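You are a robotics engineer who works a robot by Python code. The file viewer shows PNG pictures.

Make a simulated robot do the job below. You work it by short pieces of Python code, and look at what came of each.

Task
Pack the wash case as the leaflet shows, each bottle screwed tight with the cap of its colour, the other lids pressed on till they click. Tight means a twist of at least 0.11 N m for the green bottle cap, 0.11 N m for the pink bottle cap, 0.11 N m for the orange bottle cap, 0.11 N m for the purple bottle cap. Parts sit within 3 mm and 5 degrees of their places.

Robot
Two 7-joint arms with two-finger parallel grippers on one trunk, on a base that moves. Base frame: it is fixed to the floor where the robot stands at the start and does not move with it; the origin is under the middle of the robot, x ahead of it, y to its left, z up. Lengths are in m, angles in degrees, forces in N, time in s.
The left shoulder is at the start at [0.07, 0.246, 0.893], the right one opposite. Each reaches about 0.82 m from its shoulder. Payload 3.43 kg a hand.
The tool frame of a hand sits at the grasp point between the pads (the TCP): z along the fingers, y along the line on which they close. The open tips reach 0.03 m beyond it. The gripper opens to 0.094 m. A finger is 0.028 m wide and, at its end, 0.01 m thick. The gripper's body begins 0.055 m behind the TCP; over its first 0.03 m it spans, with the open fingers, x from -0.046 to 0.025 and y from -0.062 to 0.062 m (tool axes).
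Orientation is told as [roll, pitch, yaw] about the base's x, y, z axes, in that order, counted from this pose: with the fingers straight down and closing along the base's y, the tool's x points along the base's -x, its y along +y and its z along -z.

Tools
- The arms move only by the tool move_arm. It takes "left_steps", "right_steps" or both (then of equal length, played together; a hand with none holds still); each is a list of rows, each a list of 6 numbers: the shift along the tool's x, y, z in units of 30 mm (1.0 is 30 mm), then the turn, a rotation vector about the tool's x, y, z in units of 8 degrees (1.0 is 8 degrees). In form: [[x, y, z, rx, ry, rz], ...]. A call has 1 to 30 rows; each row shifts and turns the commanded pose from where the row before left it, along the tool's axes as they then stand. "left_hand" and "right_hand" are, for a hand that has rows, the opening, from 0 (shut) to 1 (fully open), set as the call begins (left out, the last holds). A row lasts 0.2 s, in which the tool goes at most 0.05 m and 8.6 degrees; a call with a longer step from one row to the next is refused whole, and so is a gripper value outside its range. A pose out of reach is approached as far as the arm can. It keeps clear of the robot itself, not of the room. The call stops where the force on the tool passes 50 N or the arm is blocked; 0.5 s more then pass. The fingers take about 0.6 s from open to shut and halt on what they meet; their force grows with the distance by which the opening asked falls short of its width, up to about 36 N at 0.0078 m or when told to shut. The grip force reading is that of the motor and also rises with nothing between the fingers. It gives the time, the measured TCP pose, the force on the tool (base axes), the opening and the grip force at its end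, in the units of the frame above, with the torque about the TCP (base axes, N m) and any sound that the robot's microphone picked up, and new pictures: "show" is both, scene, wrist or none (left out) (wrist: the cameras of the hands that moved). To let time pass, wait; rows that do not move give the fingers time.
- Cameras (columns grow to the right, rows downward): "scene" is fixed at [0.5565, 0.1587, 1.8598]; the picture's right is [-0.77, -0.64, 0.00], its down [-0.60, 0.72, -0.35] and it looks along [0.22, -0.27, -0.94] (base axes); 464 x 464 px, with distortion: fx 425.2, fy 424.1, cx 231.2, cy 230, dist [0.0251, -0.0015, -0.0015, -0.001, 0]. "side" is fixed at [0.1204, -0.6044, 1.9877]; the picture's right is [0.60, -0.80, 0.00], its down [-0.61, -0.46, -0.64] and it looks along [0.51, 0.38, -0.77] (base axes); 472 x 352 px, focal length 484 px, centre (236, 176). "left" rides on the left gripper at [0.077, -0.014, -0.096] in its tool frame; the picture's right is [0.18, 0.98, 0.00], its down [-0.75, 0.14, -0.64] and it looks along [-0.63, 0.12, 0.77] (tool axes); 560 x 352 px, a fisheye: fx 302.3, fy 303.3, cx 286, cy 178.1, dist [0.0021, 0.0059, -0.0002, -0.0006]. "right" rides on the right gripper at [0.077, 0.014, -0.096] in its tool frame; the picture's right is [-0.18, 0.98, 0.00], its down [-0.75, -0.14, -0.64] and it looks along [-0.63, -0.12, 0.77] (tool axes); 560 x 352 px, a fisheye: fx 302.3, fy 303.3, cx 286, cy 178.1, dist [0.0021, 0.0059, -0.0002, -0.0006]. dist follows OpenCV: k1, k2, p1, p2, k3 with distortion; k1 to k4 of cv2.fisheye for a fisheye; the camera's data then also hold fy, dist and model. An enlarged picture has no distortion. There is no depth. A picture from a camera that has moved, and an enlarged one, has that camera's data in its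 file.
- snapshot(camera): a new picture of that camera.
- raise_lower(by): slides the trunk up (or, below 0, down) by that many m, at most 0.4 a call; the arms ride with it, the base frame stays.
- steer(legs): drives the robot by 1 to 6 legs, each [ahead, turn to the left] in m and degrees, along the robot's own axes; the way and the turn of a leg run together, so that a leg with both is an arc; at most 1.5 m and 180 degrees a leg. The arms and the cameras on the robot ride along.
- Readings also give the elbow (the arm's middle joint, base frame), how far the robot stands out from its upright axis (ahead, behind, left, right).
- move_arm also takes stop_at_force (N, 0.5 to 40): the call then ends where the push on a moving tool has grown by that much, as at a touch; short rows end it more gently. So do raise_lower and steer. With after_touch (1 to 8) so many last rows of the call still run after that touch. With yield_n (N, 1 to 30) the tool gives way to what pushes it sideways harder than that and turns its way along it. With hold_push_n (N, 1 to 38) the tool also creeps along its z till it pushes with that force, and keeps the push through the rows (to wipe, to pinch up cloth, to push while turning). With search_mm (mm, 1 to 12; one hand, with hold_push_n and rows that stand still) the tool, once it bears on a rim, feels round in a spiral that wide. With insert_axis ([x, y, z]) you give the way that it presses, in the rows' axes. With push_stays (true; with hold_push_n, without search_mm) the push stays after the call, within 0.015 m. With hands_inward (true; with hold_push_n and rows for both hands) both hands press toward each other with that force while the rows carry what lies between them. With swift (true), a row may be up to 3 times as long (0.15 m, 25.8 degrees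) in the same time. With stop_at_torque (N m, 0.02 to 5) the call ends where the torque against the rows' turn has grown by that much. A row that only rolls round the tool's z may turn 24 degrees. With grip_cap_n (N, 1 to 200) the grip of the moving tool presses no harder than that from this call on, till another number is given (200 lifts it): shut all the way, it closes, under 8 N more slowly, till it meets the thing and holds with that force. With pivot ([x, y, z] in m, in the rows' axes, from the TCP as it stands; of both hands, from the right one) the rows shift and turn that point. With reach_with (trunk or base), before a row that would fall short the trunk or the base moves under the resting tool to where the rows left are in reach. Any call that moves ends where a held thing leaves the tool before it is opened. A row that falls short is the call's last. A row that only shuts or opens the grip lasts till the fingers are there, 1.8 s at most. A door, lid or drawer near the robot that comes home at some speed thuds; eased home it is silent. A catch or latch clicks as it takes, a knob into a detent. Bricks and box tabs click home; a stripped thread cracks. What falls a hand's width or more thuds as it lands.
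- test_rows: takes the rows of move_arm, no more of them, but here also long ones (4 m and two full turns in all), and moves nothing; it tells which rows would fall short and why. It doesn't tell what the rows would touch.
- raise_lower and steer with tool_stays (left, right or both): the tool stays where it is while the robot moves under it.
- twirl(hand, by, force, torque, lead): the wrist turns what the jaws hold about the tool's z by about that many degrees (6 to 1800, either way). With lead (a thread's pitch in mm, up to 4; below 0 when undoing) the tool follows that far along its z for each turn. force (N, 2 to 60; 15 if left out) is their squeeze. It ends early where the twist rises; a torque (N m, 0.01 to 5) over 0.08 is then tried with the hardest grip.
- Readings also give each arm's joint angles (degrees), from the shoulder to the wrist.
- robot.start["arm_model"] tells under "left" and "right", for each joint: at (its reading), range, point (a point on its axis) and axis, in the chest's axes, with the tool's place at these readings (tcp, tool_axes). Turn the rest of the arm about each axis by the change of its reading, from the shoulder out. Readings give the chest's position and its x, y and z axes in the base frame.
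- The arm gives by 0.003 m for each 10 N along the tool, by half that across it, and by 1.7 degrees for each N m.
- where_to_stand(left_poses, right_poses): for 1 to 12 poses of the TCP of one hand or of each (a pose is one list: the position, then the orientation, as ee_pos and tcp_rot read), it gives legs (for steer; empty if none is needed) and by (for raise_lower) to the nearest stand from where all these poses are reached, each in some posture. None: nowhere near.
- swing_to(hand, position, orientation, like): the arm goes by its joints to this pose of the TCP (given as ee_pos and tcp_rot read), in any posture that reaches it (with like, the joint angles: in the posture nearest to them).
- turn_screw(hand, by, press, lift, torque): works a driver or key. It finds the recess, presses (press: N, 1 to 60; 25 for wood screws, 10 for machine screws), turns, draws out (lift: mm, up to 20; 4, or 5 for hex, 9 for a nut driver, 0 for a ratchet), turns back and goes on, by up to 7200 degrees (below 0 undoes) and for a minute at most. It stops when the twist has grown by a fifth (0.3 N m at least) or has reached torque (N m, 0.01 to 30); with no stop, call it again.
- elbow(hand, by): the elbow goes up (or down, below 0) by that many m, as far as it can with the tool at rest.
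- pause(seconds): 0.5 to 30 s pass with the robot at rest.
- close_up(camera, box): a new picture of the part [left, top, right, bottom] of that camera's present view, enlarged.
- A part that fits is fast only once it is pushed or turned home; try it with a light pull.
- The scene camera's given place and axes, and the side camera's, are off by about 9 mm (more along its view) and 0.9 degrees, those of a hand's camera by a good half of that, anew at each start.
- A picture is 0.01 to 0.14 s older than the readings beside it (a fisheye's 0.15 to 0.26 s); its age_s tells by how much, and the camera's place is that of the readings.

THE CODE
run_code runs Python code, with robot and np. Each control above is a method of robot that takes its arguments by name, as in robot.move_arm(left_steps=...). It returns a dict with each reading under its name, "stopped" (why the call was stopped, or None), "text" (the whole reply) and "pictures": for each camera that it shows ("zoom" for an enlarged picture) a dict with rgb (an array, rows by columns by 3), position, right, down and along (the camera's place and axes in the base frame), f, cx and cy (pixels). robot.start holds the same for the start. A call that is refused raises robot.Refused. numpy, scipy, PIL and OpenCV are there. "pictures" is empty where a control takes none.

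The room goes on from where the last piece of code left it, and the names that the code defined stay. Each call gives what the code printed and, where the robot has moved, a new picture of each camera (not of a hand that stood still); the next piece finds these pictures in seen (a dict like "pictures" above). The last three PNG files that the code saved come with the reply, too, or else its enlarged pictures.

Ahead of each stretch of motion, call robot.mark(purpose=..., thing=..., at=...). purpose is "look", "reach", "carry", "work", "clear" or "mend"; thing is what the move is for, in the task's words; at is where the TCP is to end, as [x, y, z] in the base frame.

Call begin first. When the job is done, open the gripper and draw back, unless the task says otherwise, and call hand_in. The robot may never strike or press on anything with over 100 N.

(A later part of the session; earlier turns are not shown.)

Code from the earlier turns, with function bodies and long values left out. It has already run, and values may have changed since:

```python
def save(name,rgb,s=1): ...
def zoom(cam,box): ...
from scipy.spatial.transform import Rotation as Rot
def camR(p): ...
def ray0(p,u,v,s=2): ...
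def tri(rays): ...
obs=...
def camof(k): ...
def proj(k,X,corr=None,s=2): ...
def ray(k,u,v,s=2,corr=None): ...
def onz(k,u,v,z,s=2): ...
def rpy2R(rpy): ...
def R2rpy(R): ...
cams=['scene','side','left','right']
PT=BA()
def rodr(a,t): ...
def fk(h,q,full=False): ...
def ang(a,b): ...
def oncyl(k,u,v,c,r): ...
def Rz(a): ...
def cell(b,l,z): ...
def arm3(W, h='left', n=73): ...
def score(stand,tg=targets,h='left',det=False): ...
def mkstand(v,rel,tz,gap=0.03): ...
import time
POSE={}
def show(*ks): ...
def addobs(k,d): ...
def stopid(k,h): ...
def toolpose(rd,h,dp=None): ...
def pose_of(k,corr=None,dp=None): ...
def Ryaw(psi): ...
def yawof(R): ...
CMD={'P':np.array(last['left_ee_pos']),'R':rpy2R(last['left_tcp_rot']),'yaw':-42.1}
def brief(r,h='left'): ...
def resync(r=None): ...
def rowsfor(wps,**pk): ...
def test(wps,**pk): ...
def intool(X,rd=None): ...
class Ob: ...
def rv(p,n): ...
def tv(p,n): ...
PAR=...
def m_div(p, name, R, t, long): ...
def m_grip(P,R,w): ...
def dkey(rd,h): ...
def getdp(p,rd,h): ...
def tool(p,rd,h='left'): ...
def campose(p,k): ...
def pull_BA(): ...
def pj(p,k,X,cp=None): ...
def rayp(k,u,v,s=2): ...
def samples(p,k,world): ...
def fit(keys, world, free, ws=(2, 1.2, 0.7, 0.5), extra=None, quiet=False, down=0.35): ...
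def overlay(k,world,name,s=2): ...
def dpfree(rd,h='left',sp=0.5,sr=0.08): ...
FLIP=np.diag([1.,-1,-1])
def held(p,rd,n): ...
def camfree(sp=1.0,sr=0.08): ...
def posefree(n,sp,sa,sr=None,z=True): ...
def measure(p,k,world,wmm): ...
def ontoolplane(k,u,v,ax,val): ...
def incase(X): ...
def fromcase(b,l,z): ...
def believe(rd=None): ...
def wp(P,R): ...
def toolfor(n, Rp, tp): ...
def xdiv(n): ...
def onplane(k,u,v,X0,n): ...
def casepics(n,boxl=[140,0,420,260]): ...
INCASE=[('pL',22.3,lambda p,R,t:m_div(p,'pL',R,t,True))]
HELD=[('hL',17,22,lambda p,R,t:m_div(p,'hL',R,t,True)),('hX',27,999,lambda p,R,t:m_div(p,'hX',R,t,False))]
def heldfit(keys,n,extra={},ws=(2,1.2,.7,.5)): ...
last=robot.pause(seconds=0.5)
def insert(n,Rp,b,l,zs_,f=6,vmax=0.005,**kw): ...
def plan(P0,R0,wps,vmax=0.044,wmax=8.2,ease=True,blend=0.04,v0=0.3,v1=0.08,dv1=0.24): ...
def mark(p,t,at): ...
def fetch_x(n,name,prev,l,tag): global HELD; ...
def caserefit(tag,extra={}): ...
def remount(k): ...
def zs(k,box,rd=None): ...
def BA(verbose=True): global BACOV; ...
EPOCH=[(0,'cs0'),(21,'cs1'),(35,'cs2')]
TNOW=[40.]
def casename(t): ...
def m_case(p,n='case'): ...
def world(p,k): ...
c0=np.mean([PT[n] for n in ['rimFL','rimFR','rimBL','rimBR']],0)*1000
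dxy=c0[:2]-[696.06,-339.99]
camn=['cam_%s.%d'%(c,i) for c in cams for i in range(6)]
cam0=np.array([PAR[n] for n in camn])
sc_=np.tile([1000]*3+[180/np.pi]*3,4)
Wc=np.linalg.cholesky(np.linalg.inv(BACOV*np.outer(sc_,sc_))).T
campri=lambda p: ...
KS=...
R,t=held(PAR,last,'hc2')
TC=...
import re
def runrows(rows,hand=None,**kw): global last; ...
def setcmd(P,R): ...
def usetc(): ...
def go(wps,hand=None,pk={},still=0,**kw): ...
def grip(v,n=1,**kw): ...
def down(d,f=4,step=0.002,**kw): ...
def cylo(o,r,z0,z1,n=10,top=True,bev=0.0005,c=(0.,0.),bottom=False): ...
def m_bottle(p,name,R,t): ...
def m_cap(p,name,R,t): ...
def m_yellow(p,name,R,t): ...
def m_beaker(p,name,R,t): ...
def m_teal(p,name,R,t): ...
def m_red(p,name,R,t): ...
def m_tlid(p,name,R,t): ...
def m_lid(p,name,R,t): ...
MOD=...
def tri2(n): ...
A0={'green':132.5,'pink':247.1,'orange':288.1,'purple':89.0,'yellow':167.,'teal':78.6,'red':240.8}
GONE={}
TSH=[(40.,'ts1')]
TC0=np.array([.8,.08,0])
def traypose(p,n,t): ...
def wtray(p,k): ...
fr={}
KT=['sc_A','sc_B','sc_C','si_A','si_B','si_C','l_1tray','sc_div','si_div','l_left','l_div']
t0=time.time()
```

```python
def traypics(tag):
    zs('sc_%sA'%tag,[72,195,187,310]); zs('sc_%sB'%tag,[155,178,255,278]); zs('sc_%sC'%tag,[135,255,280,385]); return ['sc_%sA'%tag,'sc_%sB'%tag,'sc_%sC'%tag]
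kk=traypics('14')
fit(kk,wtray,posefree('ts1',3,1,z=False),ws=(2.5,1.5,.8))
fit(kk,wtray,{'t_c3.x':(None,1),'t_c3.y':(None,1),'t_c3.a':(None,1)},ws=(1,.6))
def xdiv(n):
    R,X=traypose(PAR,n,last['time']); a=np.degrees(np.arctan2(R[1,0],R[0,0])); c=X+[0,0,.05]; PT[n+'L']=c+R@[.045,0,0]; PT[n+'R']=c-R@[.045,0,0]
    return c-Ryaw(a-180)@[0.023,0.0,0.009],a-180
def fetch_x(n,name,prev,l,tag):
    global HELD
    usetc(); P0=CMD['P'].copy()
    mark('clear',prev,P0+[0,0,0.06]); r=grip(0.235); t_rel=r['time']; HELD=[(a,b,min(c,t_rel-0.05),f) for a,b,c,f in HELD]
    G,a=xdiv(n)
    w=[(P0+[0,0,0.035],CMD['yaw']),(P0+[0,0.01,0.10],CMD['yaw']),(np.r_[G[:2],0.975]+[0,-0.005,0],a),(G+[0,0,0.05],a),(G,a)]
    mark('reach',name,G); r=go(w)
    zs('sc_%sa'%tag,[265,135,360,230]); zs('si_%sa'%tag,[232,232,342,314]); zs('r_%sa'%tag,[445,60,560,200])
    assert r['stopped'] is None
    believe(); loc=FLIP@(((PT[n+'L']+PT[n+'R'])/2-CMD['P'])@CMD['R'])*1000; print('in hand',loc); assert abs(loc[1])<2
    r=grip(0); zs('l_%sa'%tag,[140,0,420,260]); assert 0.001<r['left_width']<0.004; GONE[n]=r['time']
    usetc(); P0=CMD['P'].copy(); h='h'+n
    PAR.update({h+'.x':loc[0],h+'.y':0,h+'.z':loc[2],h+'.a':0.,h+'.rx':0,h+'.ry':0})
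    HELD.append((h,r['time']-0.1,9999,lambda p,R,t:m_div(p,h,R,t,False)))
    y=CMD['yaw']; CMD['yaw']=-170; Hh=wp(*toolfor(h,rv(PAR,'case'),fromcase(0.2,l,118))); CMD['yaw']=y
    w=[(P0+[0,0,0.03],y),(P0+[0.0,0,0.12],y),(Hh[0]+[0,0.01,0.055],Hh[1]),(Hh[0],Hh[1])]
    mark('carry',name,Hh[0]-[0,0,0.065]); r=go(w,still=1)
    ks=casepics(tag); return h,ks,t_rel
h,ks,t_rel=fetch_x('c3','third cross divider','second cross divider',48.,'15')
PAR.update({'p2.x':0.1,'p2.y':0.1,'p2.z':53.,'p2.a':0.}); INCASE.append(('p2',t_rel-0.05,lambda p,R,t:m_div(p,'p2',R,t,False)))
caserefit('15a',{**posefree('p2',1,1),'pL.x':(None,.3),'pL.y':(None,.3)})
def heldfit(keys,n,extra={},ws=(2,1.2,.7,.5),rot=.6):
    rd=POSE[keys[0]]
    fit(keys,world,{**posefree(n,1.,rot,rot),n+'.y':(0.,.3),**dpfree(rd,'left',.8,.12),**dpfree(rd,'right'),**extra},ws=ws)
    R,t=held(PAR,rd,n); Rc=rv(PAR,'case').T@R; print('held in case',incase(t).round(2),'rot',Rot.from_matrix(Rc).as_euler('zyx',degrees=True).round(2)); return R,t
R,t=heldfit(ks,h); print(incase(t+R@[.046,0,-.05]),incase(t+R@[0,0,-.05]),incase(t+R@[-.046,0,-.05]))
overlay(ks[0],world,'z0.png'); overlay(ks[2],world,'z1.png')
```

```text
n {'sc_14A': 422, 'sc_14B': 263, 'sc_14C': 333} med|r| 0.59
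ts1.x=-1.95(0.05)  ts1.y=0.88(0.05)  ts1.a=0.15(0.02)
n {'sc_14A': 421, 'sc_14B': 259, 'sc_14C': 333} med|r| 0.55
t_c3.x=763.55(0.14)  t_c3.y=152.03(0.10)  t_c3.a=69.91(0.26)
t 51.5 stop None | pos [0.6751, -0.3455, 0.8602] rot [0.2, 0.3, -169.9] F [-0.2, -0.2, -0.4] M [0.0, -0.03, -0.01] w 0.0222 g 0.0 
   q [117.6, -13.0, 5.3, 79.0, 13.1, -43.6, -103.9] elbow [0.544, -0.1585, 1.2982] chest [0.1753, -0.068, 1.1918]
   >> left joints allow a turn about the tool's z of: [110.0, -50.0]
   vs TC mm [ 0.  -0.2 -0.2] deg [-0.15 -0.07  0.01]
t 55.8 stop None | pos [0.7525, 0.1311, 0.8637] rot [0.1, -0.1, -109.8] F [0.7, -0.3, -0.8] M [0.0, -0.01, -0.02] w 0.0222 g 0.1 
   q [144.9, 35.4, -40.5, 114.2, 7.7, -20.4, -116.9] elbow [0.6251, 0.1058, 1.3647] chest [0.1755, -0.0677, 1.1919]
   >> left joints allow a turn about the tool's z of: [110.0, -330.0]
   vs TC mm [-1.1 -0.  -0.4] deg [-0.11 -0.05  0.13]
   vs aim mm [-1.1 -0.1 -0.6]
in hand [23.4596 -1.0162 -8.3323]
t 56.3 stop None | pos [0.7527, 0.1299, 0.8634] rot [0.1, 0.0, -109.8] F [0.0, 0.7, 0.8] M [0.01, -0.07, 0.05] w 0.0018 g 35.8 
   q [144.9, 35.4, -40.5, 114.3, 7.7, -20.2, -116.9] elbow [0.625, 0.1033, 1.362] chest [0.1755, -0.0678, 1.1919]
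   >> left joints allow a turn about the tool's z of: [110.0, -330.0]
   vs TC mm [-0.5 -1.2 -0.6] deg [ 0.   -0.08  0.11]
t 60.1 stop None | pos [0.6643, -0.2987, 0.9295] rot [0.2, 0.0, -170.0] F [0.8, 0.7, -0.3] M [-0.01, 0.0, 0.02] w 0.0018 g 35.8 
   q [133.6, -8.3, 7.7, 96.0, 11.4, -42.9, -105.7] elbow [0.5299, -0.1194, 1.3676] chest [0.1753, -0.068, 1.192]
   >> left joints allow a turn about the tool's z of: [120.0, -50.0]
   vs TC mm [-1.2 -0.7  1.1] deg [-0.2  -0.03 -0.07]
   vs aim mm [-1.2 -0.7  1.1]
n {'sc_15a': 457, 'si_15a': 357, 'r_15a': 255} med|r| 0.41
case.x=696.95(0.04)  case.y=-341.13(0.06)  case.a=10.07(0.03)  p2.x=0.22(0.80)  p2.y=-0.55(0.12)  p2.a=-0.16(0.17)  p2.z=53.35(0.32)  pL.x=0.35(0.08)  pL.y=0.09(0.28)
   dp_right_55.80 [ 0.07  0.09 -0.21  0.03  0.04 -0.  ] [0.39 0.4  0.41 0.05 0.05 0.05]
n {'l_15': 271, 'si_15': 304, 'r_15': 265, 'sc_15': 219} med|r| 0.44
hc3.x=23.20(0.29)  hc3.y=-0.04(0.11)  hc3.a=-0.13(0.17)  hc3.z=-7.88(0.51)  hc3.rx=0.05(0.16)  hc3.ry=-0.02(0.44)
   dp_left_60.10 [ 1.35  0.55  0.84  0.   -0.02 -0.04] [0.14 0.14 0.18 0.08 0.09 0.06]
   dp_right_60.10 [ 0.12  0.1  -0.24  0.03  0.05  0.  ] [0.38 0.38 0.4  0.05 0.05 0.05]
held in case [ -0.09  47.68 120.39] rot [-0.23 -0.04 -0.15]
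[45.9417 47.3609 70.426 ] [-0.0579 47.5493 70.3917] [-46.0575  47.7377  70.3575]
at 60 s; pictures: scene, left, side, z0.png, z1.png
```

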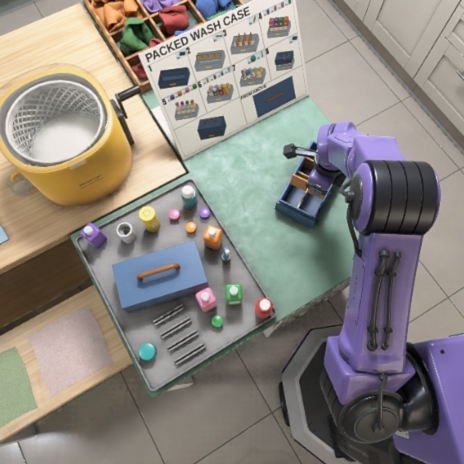

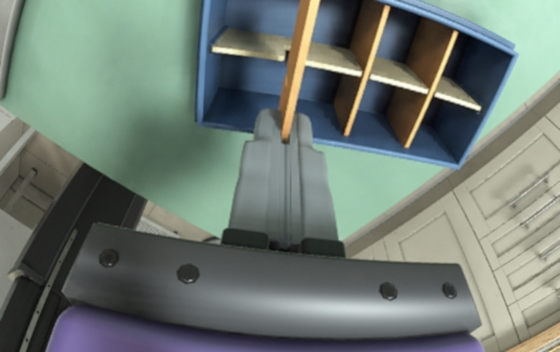

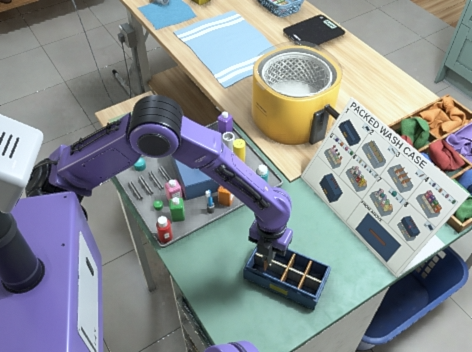

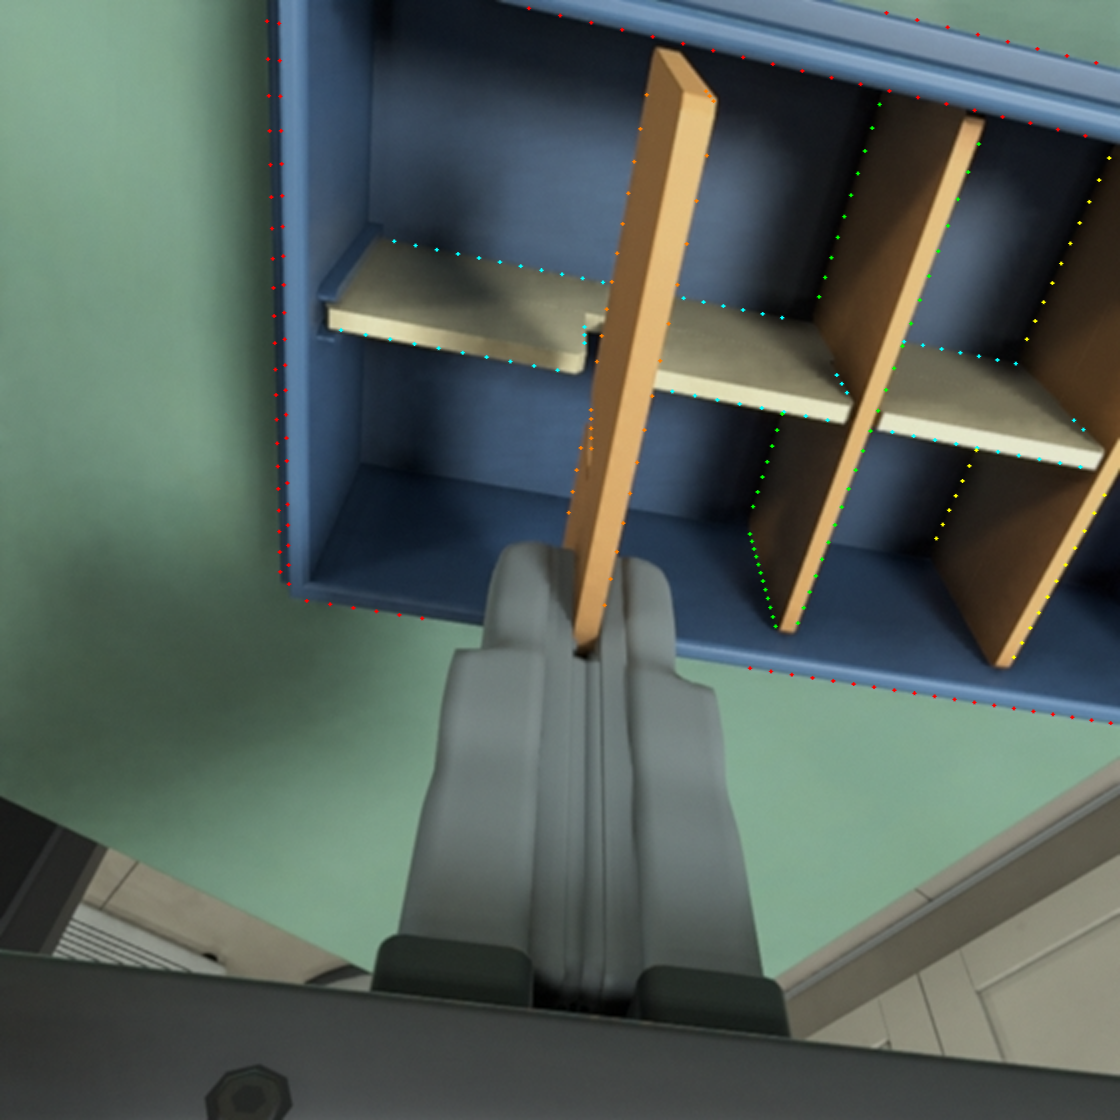

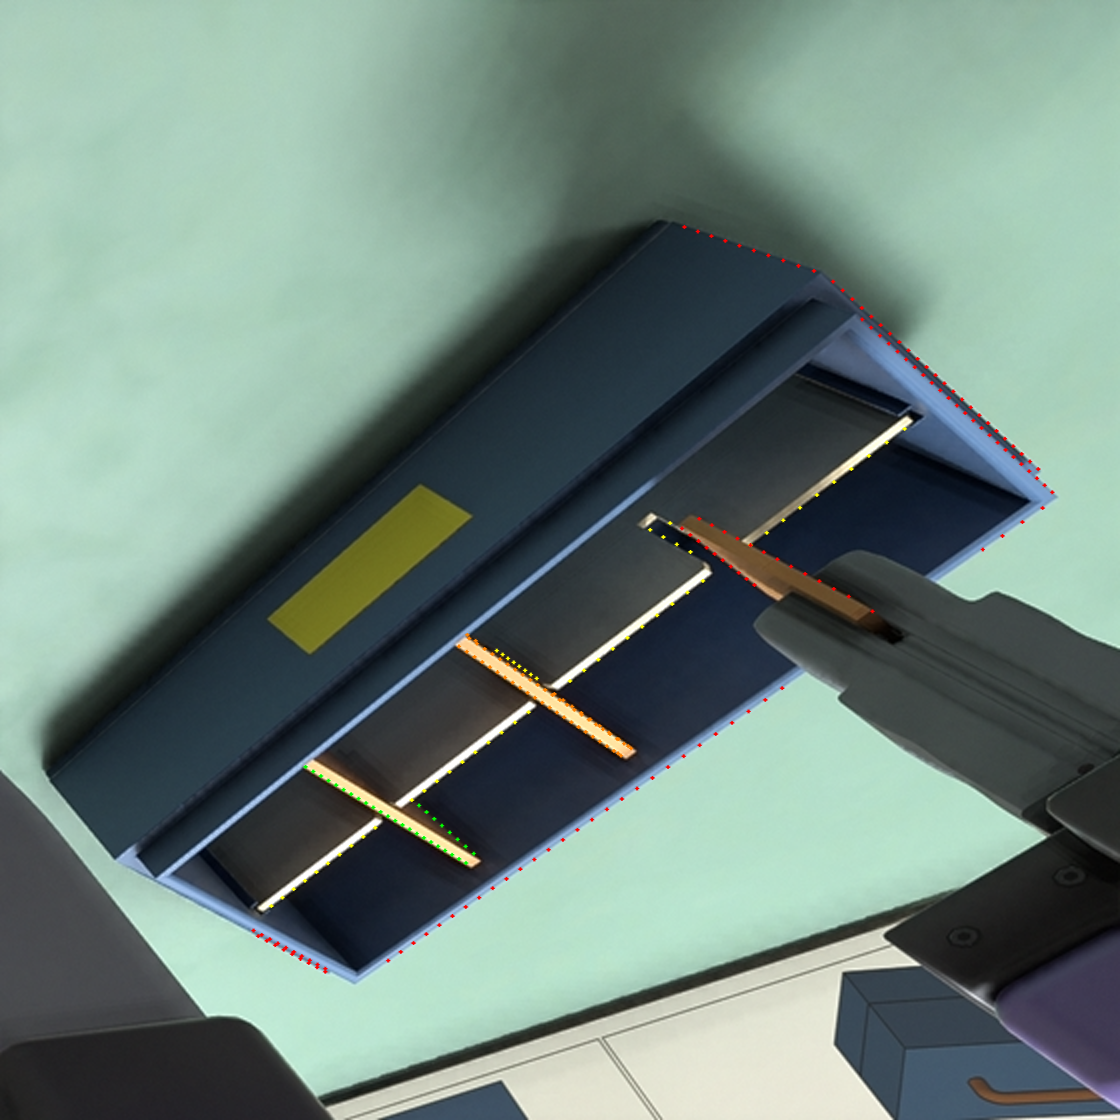

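```python
zs('sc_tray3',[60,170,290,400]); zs('si_tray3',[105,100,295,250]); show('sc_tray3','si_tray3'); overlay('l_15a',wtray,'z2.png')
```

```text
at 60 s; pictures: z0.png, z1.png, z2.png
```

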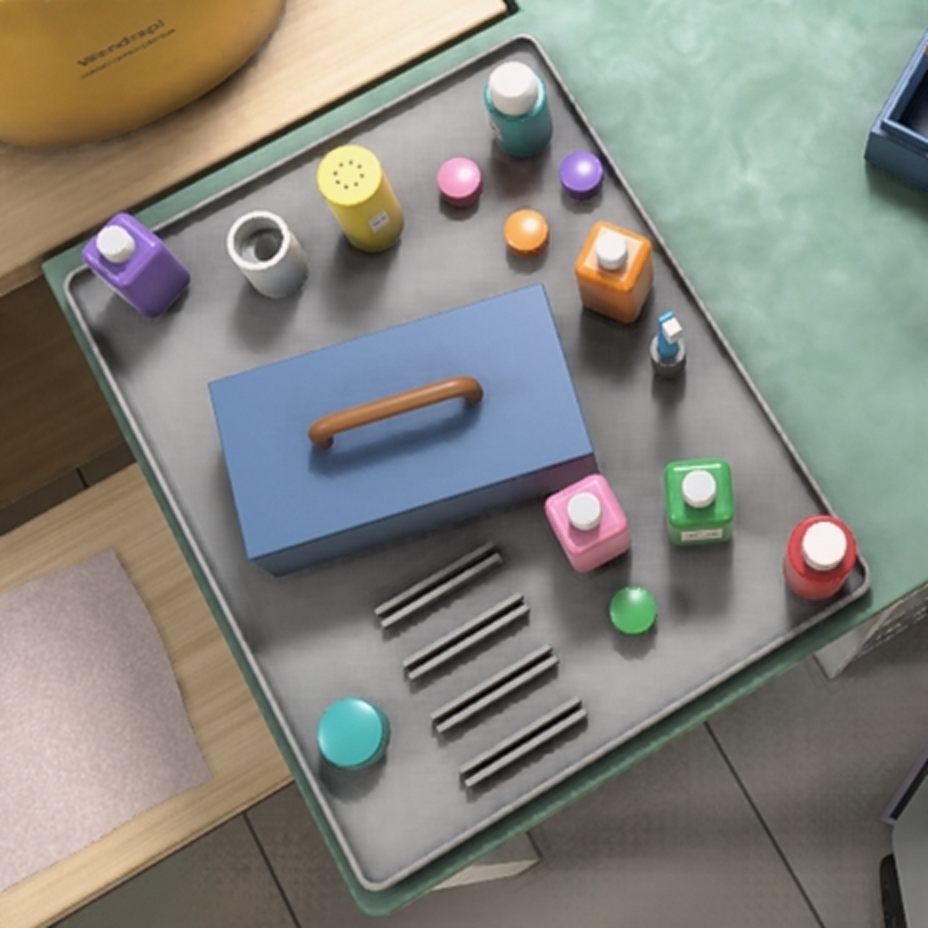

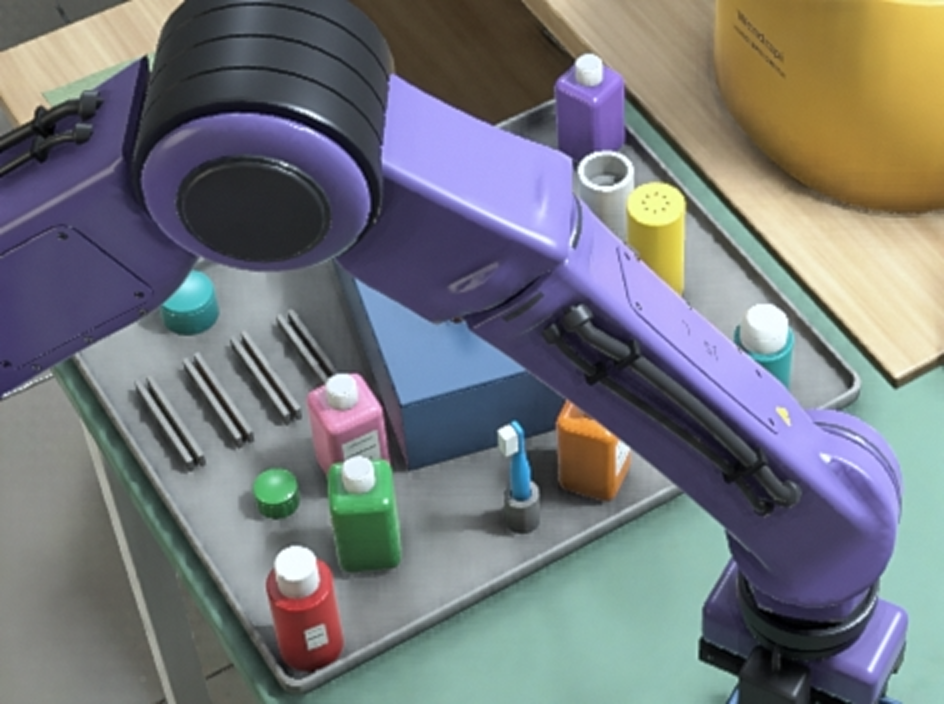

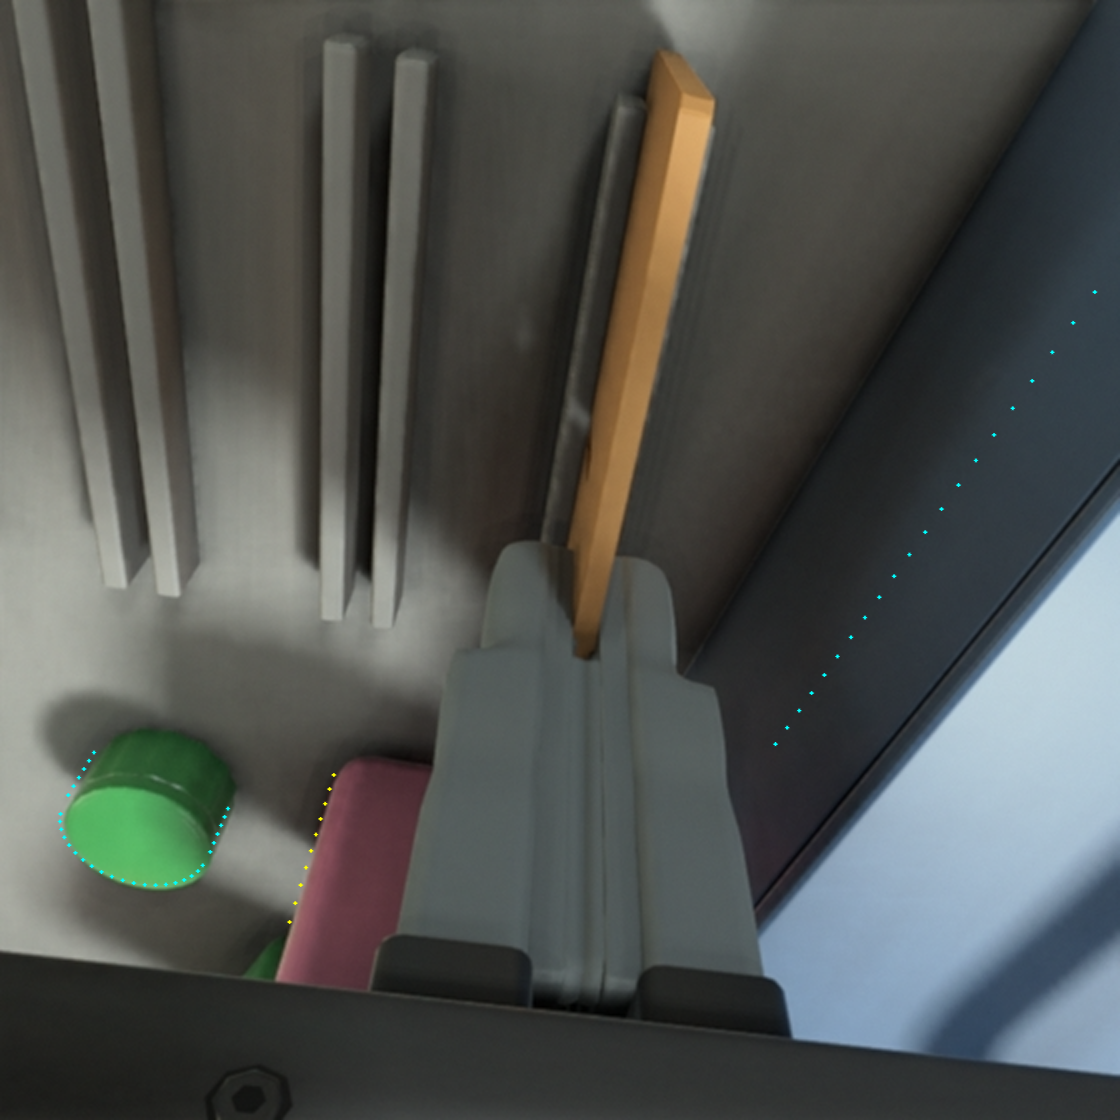

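```python
believe()
r=insert('hc3',rv(PAR,'case')@Rz(-0.1),0.2,47.8,(117,106,48.),f=5)
k16=casepics(16); kk=traypics('16')
X=np.mean([rayp('sc_tray3',u,v)[0]+rayp('sc_tray3',u,v)[1]*((0.8744-rayp('sc_tray3',u,v)[0][2])/rayp('sc_tray3',u,v)[1][2]) for u,v in[(209,383),(543,283),(592,452),(249,559)]],0); print(X)
PAR['t_lid.x']=X[0]*1000+2; PAR['t_lid.y']=X[1]*1000-1
fit(kk,wtray,{**posefree('ts1',1,.3,z=False),**posefree('t_lid',3,2,z=False)},ws=(2.5,1.5,.8))
show('l_16'); overlay(kk[2],wtray,'z1.png'); overlay(kk[0],wtray,'z2.png')
```

```text
t 64.0 stop stopped in row 17 (left hand): the force on the tool changed by as much as was asked; the commanded pose now lies on the row's line, as far along as the tool got | pos [0.6647, -0.2983, 0.8634] rot [0.1, 0.0, -170.0] F [0.9, -0.2, -0.2] M [-0.01, 0.02, 0.03] w 0.0018 g 35.9 
   q [123.5, -9.9, 5.8, 92.1, 10.5, -35.7, -108.4] elbow [0.5452, -0.1413, 1.3253] chest [0.1752, -0.0679, 1.1923]
   >> left joints allow a turn about the tool's z of: [120.0, -60.0]
   >> stopped in row 17 (left hand): the force on the tool changed by as much as was asked; the commanded pose now lies on the row's line, as far along as the tool got
   vs TC mm [-0.6 -0.4  6.6] deg [-0.21 -0.08 -0.19]
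   vs aim mm [-1.2 -0.2  5.4]
[0.8312 0.0961 0.8744]
n {'sc_16A': 322, 'sc_16B': 230, 'sc_16C': 255} med|r| 0.44
ts1.x=-1.98(0.07)  ts1.y=0.94(0.07)  ts1.a=0.15(0.02)  t_lid.x=833.18(0.11)  t_lid.y=95.16(0.10)  t_lid.a=-33.36(0.08)
at 64 s; pictures: scene, left, side, z0.png, z1.png, z2.png
```

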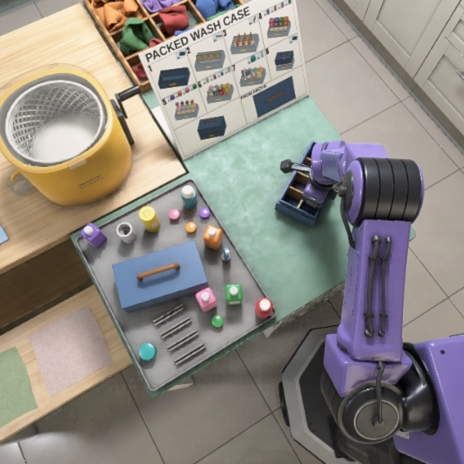

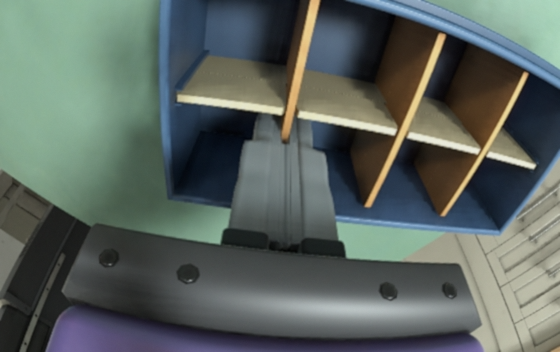

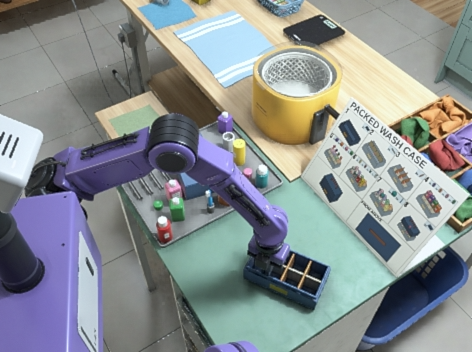

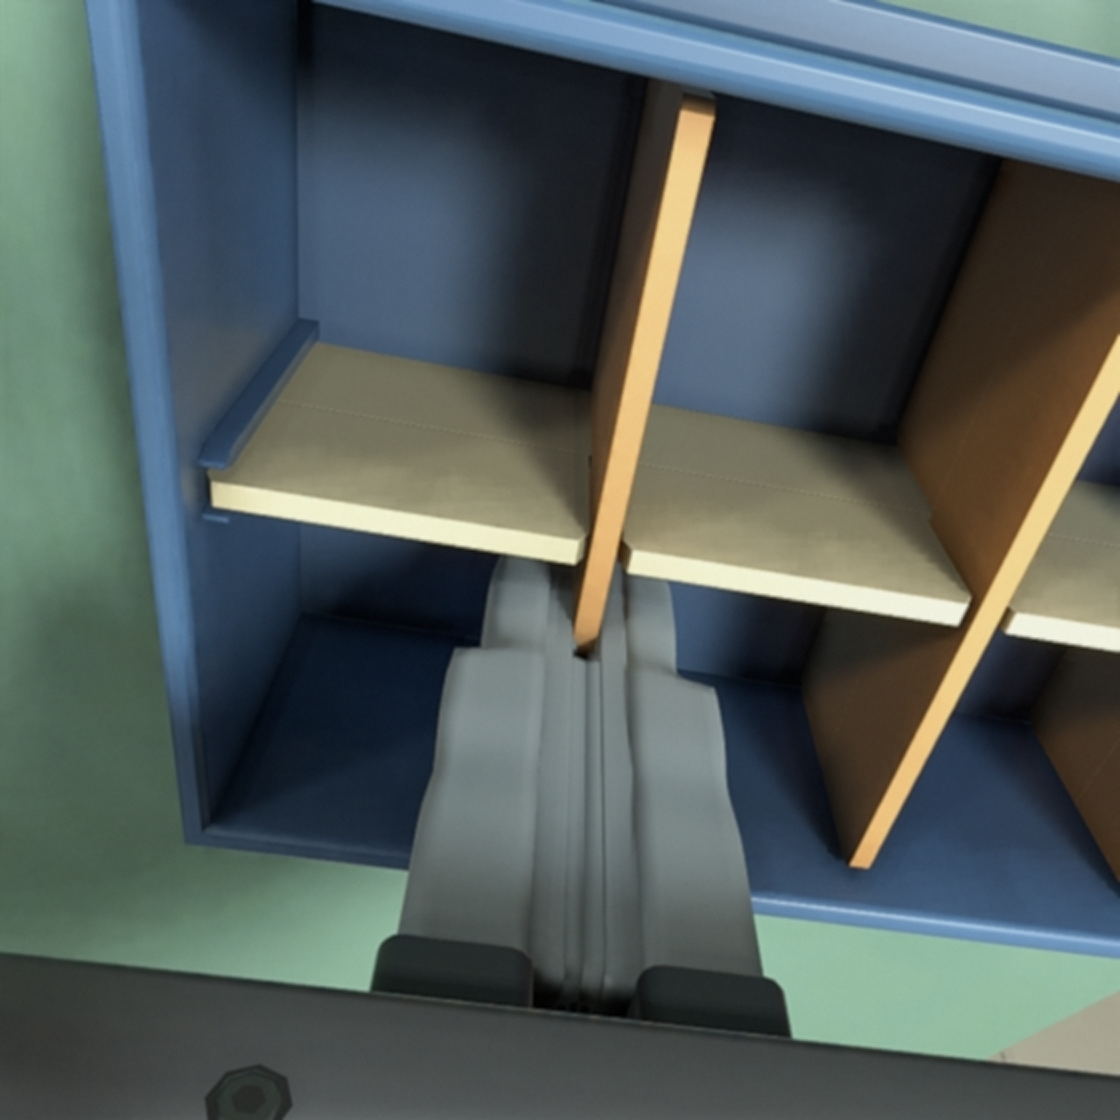

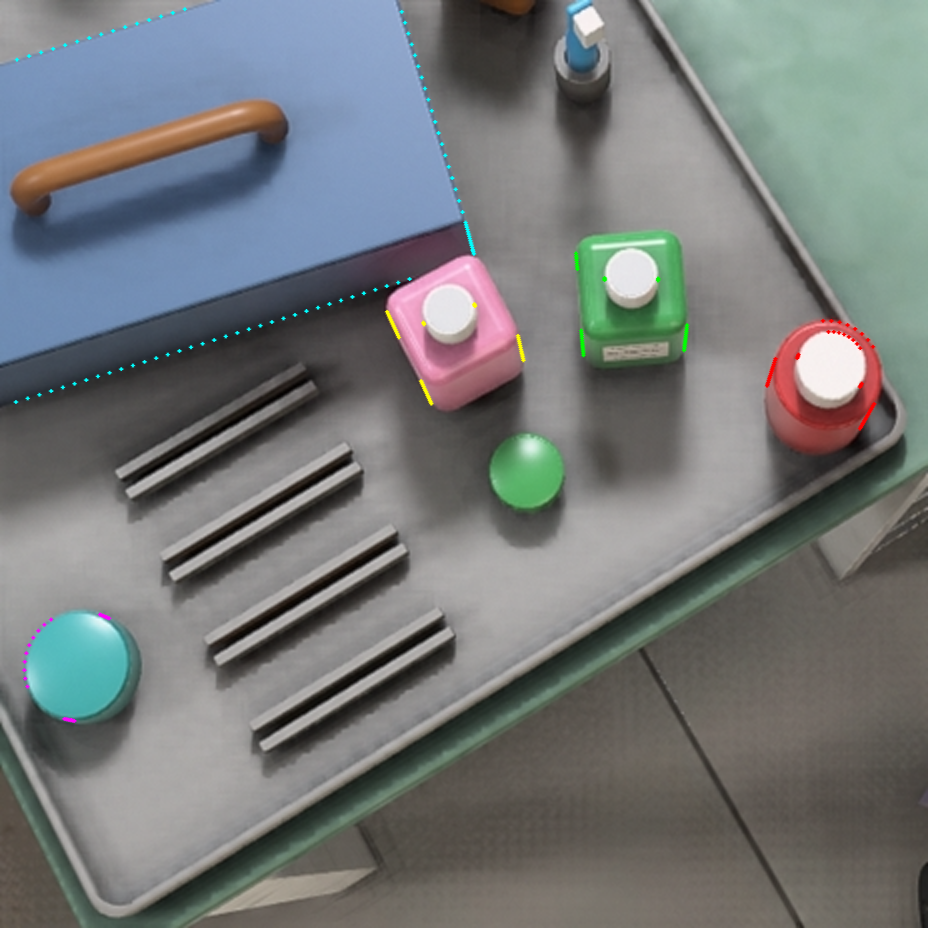

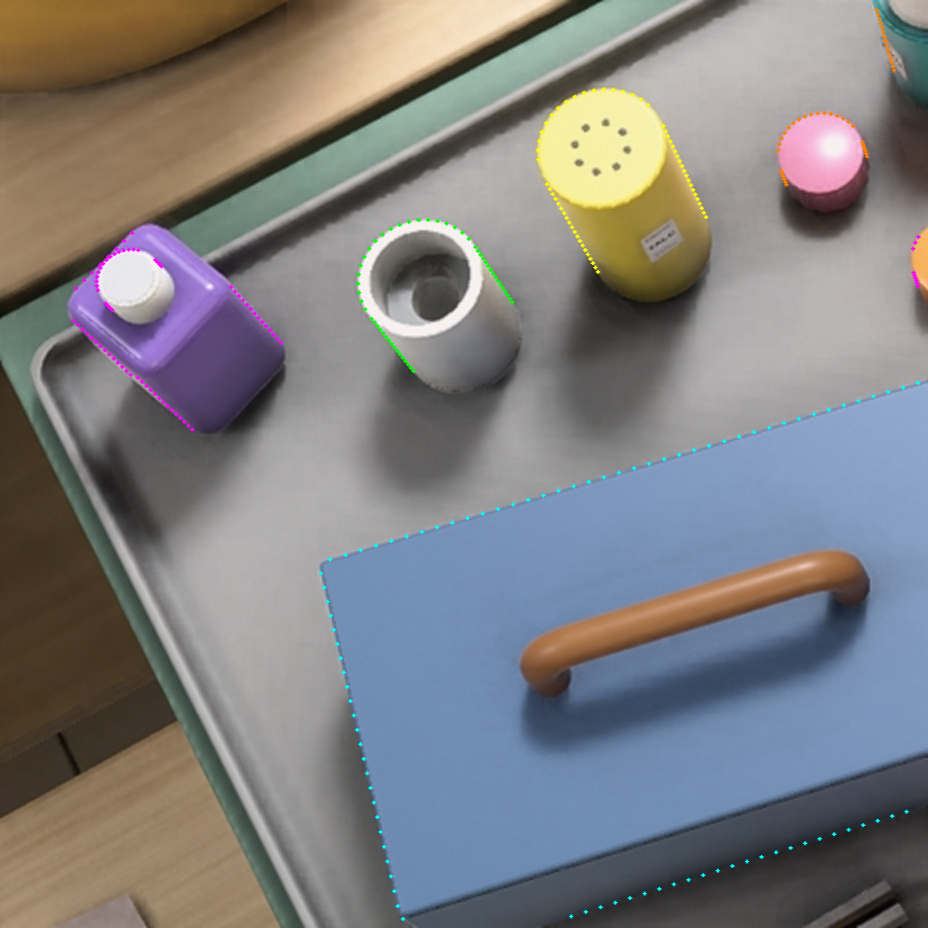

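```python
def release(thing,opening,n=1):
    global HELD
    usetc(); mark('clear',thing,CMD['P']+[0,0,0.05]); r=grip(opening/0.094,n); t=r['time']; HELD=[(a,b,min(c,t-0.05),f) for a,b,c,f in HELD]; usetc(); return t-0.05
def approach(n,thing,zg,yaw,hover,tag,tilt=(0,0,0),ztr=0.985,hand=None,up=0.035,off=(0,0),dry=False):
    # zg: height of the finger tips' middle above the tray at the grip
    usetc(); P0=CMD['P'].copy(); y0=CMD['yaw']; R,X=traypose(PAR,n,last['time']); Rt=Ryaw(yaw)@Rot.from_rotvec(np.radians(tilt)).as_matrix()
    G=X+[0,0,zg]-Rt@[off[0],off[1],0.03]; t0=wp(P0,CMD['R'])[2]
    w=[(P0+[0,0,up],y0,t0),(np.r_[P0[:2],max(ztr,P0[2]+up+0.02)],y0,t0),(np.r_[G[:2],max(ztr,G[2]+hover+0.03)],yaw,tilt),(G+[0,0,hover],yaw,tilt)]
    if dry: return test(w)
    mark('reach',thing,G); r=go(w,hand=hand,still=1)
    zs('l_%s'%tag,[170,10,410,250]); zs('sc_%sa'%tag,[265,135,360,230]); zs('si_%sa'%tag,[232,222,342,314]); zs('r_%sa'%tag,[445,60,560,200])
    k='l_%s'%tag; rd=last
    def w1(p,k): return [m_grip(*tool(p,rd),rd['left_width']),MOD[n](p,n,*traypose(p,n,rd['time']))]
    fr={'t_%s.x'%n:(None,2.),'t_%s.y'%n:(None,2.),dkey(rd,'left')+'.2':(0.,.6)}
    if MOD[n] in(m_bottle,m_lid): fr['t_%s.a'%n]=(None,1.)
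    o=[PAR[q] for q in fr if q[0]=='t']; fit([k],w1,fr,ws=(2.5,1.5,.8,.5)); print('   moved by',np.array([PAR[q] for q in fr if q[0]=='t'])-o); overlay(k,w1,'z0.png')
    AP.update(n=n,thing=thing,zg=zg,yaw=yaw,tilt=tilt,off=off)
AP={}
t_rel=release('third cross divider',0.034)
PAR.update({'p3.x':0.1,'p3.y':47.8,'p3.z':53.,'p3.a':0.}); INCASE.append(('p3',t_rel,lambda p,R,t:m_div(p,'p3',R,t,False)))
approach('pink','pink bottle',0.0730,-115,0.022,'17',dry=True)
approach('pink','pink bottle',0.0730,-115,0.022,'17')
caserefit('17a',{**posefree('p3',1,1),**posefree('p2',.5,.5),**posefree('p1',.5,.5),'pL.x':(None,.3),'pL.y':(None,.3)})
overlay('sc_17a',world,'z1.png')
```

```text
t 64.5 stop None | pos [0.6646, -0.2985, 0.8632] rot [0.1, 0.0, -170.0] F [-0.3, -0.1, 0.9] M [0.02, -0.01, 0.01] w 0.0339 g 0.1 
   q [123.5, -9.9, 5.8, 92.1, 10.5, -35.7, -108.4] elbow [0.5452, -0.1413, 1.3253] chest [0.1753, -0.068, 1.1923]
   >> left joints allow a turn about the tool's z of: [120.0, -60.0]
   vs TC mm [-0.1 -0.2 -0.2] deg [-0.18 -0.07 -0.16]
16 rows: every row is in reach
t 68.1 stop None | pos [0.71, 0.0725, 0.9311] rot [-0.2, 0.2, -115.3] F [0.6, 0.2, -0.6] M [-0.01, 0.0, 0.0] w 0.0339 g 0.0 
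   q [155.3, 19.6, -38.3, 128.7, 8.6, -23.4, -112.1] elbow [0.5675, 0.0653, 1.426] chest [0.1755, -0.0672, 1.1942]
   >> left joints allow a turn about the tool's z of: [100.0, -330.0]
   vs TC mm [-0.4  1.5  0.8] deg [ 0.27  0.1  -0.3 ]
   vs aim mm [-0.4  1.5  0.8]
n {'l_17': 58} med|r| 0.8
t_pink.x=711.72(0.20)  t_pink.y=71.23(0.36)  t_pink.a=246.31(0.75)
Traceback (most recent call last):
  File "code49", line 23, in <module>
    approach('pink','pink bottle',0.0730,-115,0.022,'17')
    ~~~~~~~~^^^^^^^^^^^^^^^^^^^^^^^^^^^^^^^^^^^^^^^^^^^^^
  File "code49", line 17, in approach
    o=[PAR[q] for q in fr if q[0]=='t']; fit([k],w1,fr,ws=(2.5,1.5,.8,.5)); print('   moved by',np.array([PAR[q] for q in fr if q[0]=='t'])-o); overlay(k,w1,'z0.png')
                                         ~~~^^^^^^^^^^^^^^^^^^^^^^^^^^^^^^
  File "code27", line 136, in fit
    for k in sorted({n.rsplit('.',1)[0] for n in names if n.startswith('dp_')}): print('  ',k,np.array([PAR[k+'.%d'%i] for i in range(6)]).round(2),np.array([s[names.index(k+'.%d'%i)] for i in range(6)]).round(2))
                                                                                                        ~~~^^^^^^^^^^^
KeyError: 'dp_left_68.10.0'
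at 68 s; pictures: scene, left, side, 165_zoom.png, 166_zoom.png, 167_zoom.png
```

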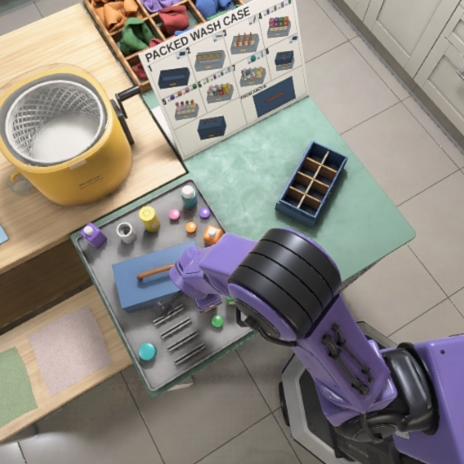

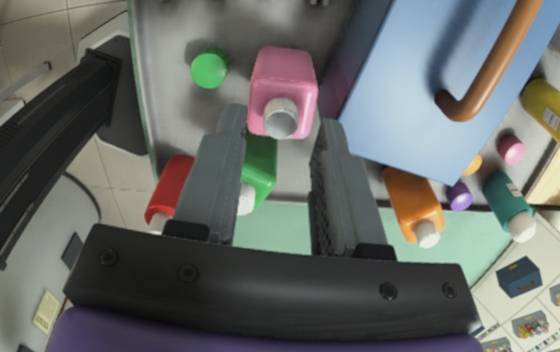

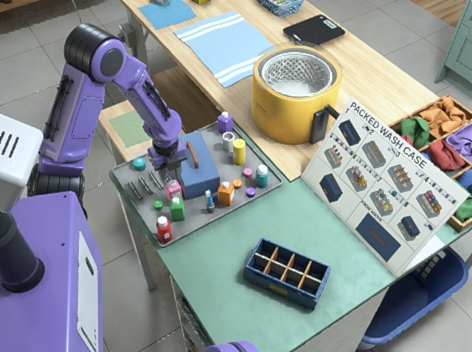

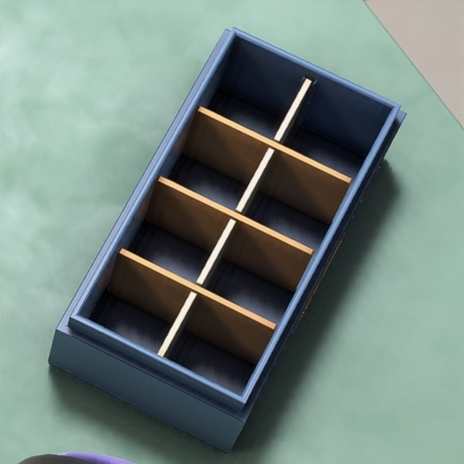

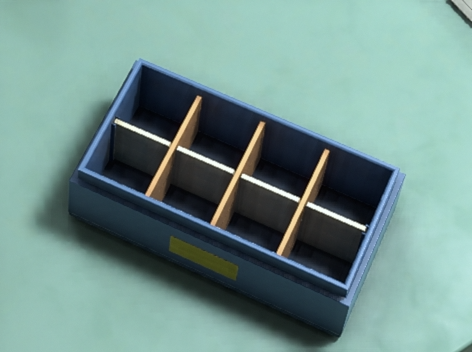

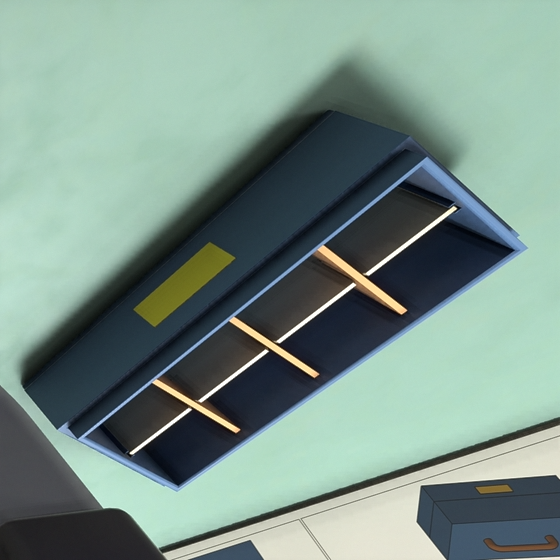

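```python
def lookitem(n,k):
    rd=POSE[k]
    def w1(p,k): return [m_grip(*tool(p,rd),rd['left_width']),MOD[n](p,n,*traypose(p,n,rd['time']))]
    fr={'t_%s.x'%n:(None,2.),'t_%s.y'%n:(None,2.),**dpfree(rd,'left',.01,.01)}; fr[dkey(rd,'left')+'.2']=(0.,.5)
    if MOD[n] in(m_bottle,m_lid): fr['t_%s.a'%n]=(None,1.)
    o=[PAR[q] for q in fr if q[0]=='t']; fit([k],w1,fr,ws=(2.5,1.5,.8,.5)); print('   moved by',np.array([PAR[q] for q in fr if q[0]=='t'])-o); overlay(k,w1,'z0.png')
def approach(n,thing,zg,yaw,hover,tag,tilt=(0,0,0),ztr=0.985,hand=None,up=0.035,off=(0,0),dry=False,via=None):
    usetc(); P0=CMD['P'].copy(); y0=CMD['yaw']; R,X=traypose(PAR,n,last['time']); Rt=Ryaw(yaw)@Rot.from_rotvec(np.radians(tilt)).as_matrix()
    G=X+[0,0,zg]-Rt@[off[0],off[1],0.03]; t0=wp(P0,CMD['R'])[2]
    w=[(P0+[0,0,up],y0,t0),(np.r_[P0[:2],max(ztr,P0[2]+up+0.02)],y0,t0)]+(via or [])+[(np.r_[G[:2],max(ztr,G[2]+hover+0.03)],yaw,tilt),(G+[0,0,hover],yaw,tilt)]
    if dry: return test(w)
    AP.update(n=n,thing=thing,zg=zg,yaw=yaw,tilt=tilt,off=off)
    mark('reach',thing,G); r=go(w,hand=hand,still=1)
    zs('l_%s'%tag,[170,10,410,250]); zs('sc_%sa'%tag,[265,135,360,230]); zs('si_%sa'%tag,[232,222,342,314]); zs('r_%sa'%tag,[445,60,560,200])
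    if n in MOD: lookitem(n,'l_%s'%tag)
AP.update(n='pink',thing='pink bottle',zg=0.073,yaw=-115,tilt=(0,0,0),off=(0,0))
def m_grip(P,R,w):
    o=Ob('grip',R,P); w=w/2
    for s in(1,-1): o.box((-.0145,s*(w-.0005),-.06),(.0145,s*(w+.0105),.030)).box((-.0152,s*(w-.001),-.062),(.0152,s*(w+.016),.003))
    o.box((-.026,-.052,-.13),(.025,.052,-.056)).box((-.062,-.018,-.11),(-.02,.018,-.065)).box((-.044,-.044,-.30),(.044,.044,-.11)).box((.064,-.028,-.125),(.1,.0,-.1))
    if w>.025: o.box((-.016,-w-.018,-.075),(.016,w+.018,-.046))
    return o
lookitem('pink','l_17')
caserefit('17a',{**posefree('p3',1,1),**posefree('p2',.5,.5),**posefree('p1',.5,.5),'pL.x':(None,.3),'pL.y':(None,.3)})
```

```text
n {'l_17': 58} med|r| 0.87
t_pink.x=711.71(0.19)  t_pink.y=71.28(0.32)  t_pink.a=246.20(0.74)
   dp_left_68.10 [ 0.   -0.    0.08  0.    0.    0.  ] [0.01 0.01 0.47 0.01 0.01 0.01]
   moved by [-0.0083  0.0461 -0.1122]
n {'sc_17a': 494, 'si_17a': 394, 'r_17a': 311} med|r| 0.37
case.x=696.84(0.05)  case.y=-341.13(0.07)  case.a=10.13(0.04)  p3.x=0.16(0.73)  p3.y=48.55(0.09)  p3.a=-0.15(0.16)  p3.z=53.63(0.28)  p2.x=0.26(0.49)  p2.y=0.23(0.12)  p2.a=-0.07(0.17)  p2.z=53.24(0.31)  p1.x=0.01(0.48)  p1.y=-47.87(0.13)  p1.a=-0.21(0.17)  p1.z=52.85(0.29)  pL.x=0.20(0.08)  pL.y=0.09(0.30)
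   dp_right_68.10 [ 0.08 -0.02 -0.29  0.03  0.05 -0.03] [0.37 0.39 0.39 0.05 0.05 0.05]
at 68 s; pictures: z0.png
```

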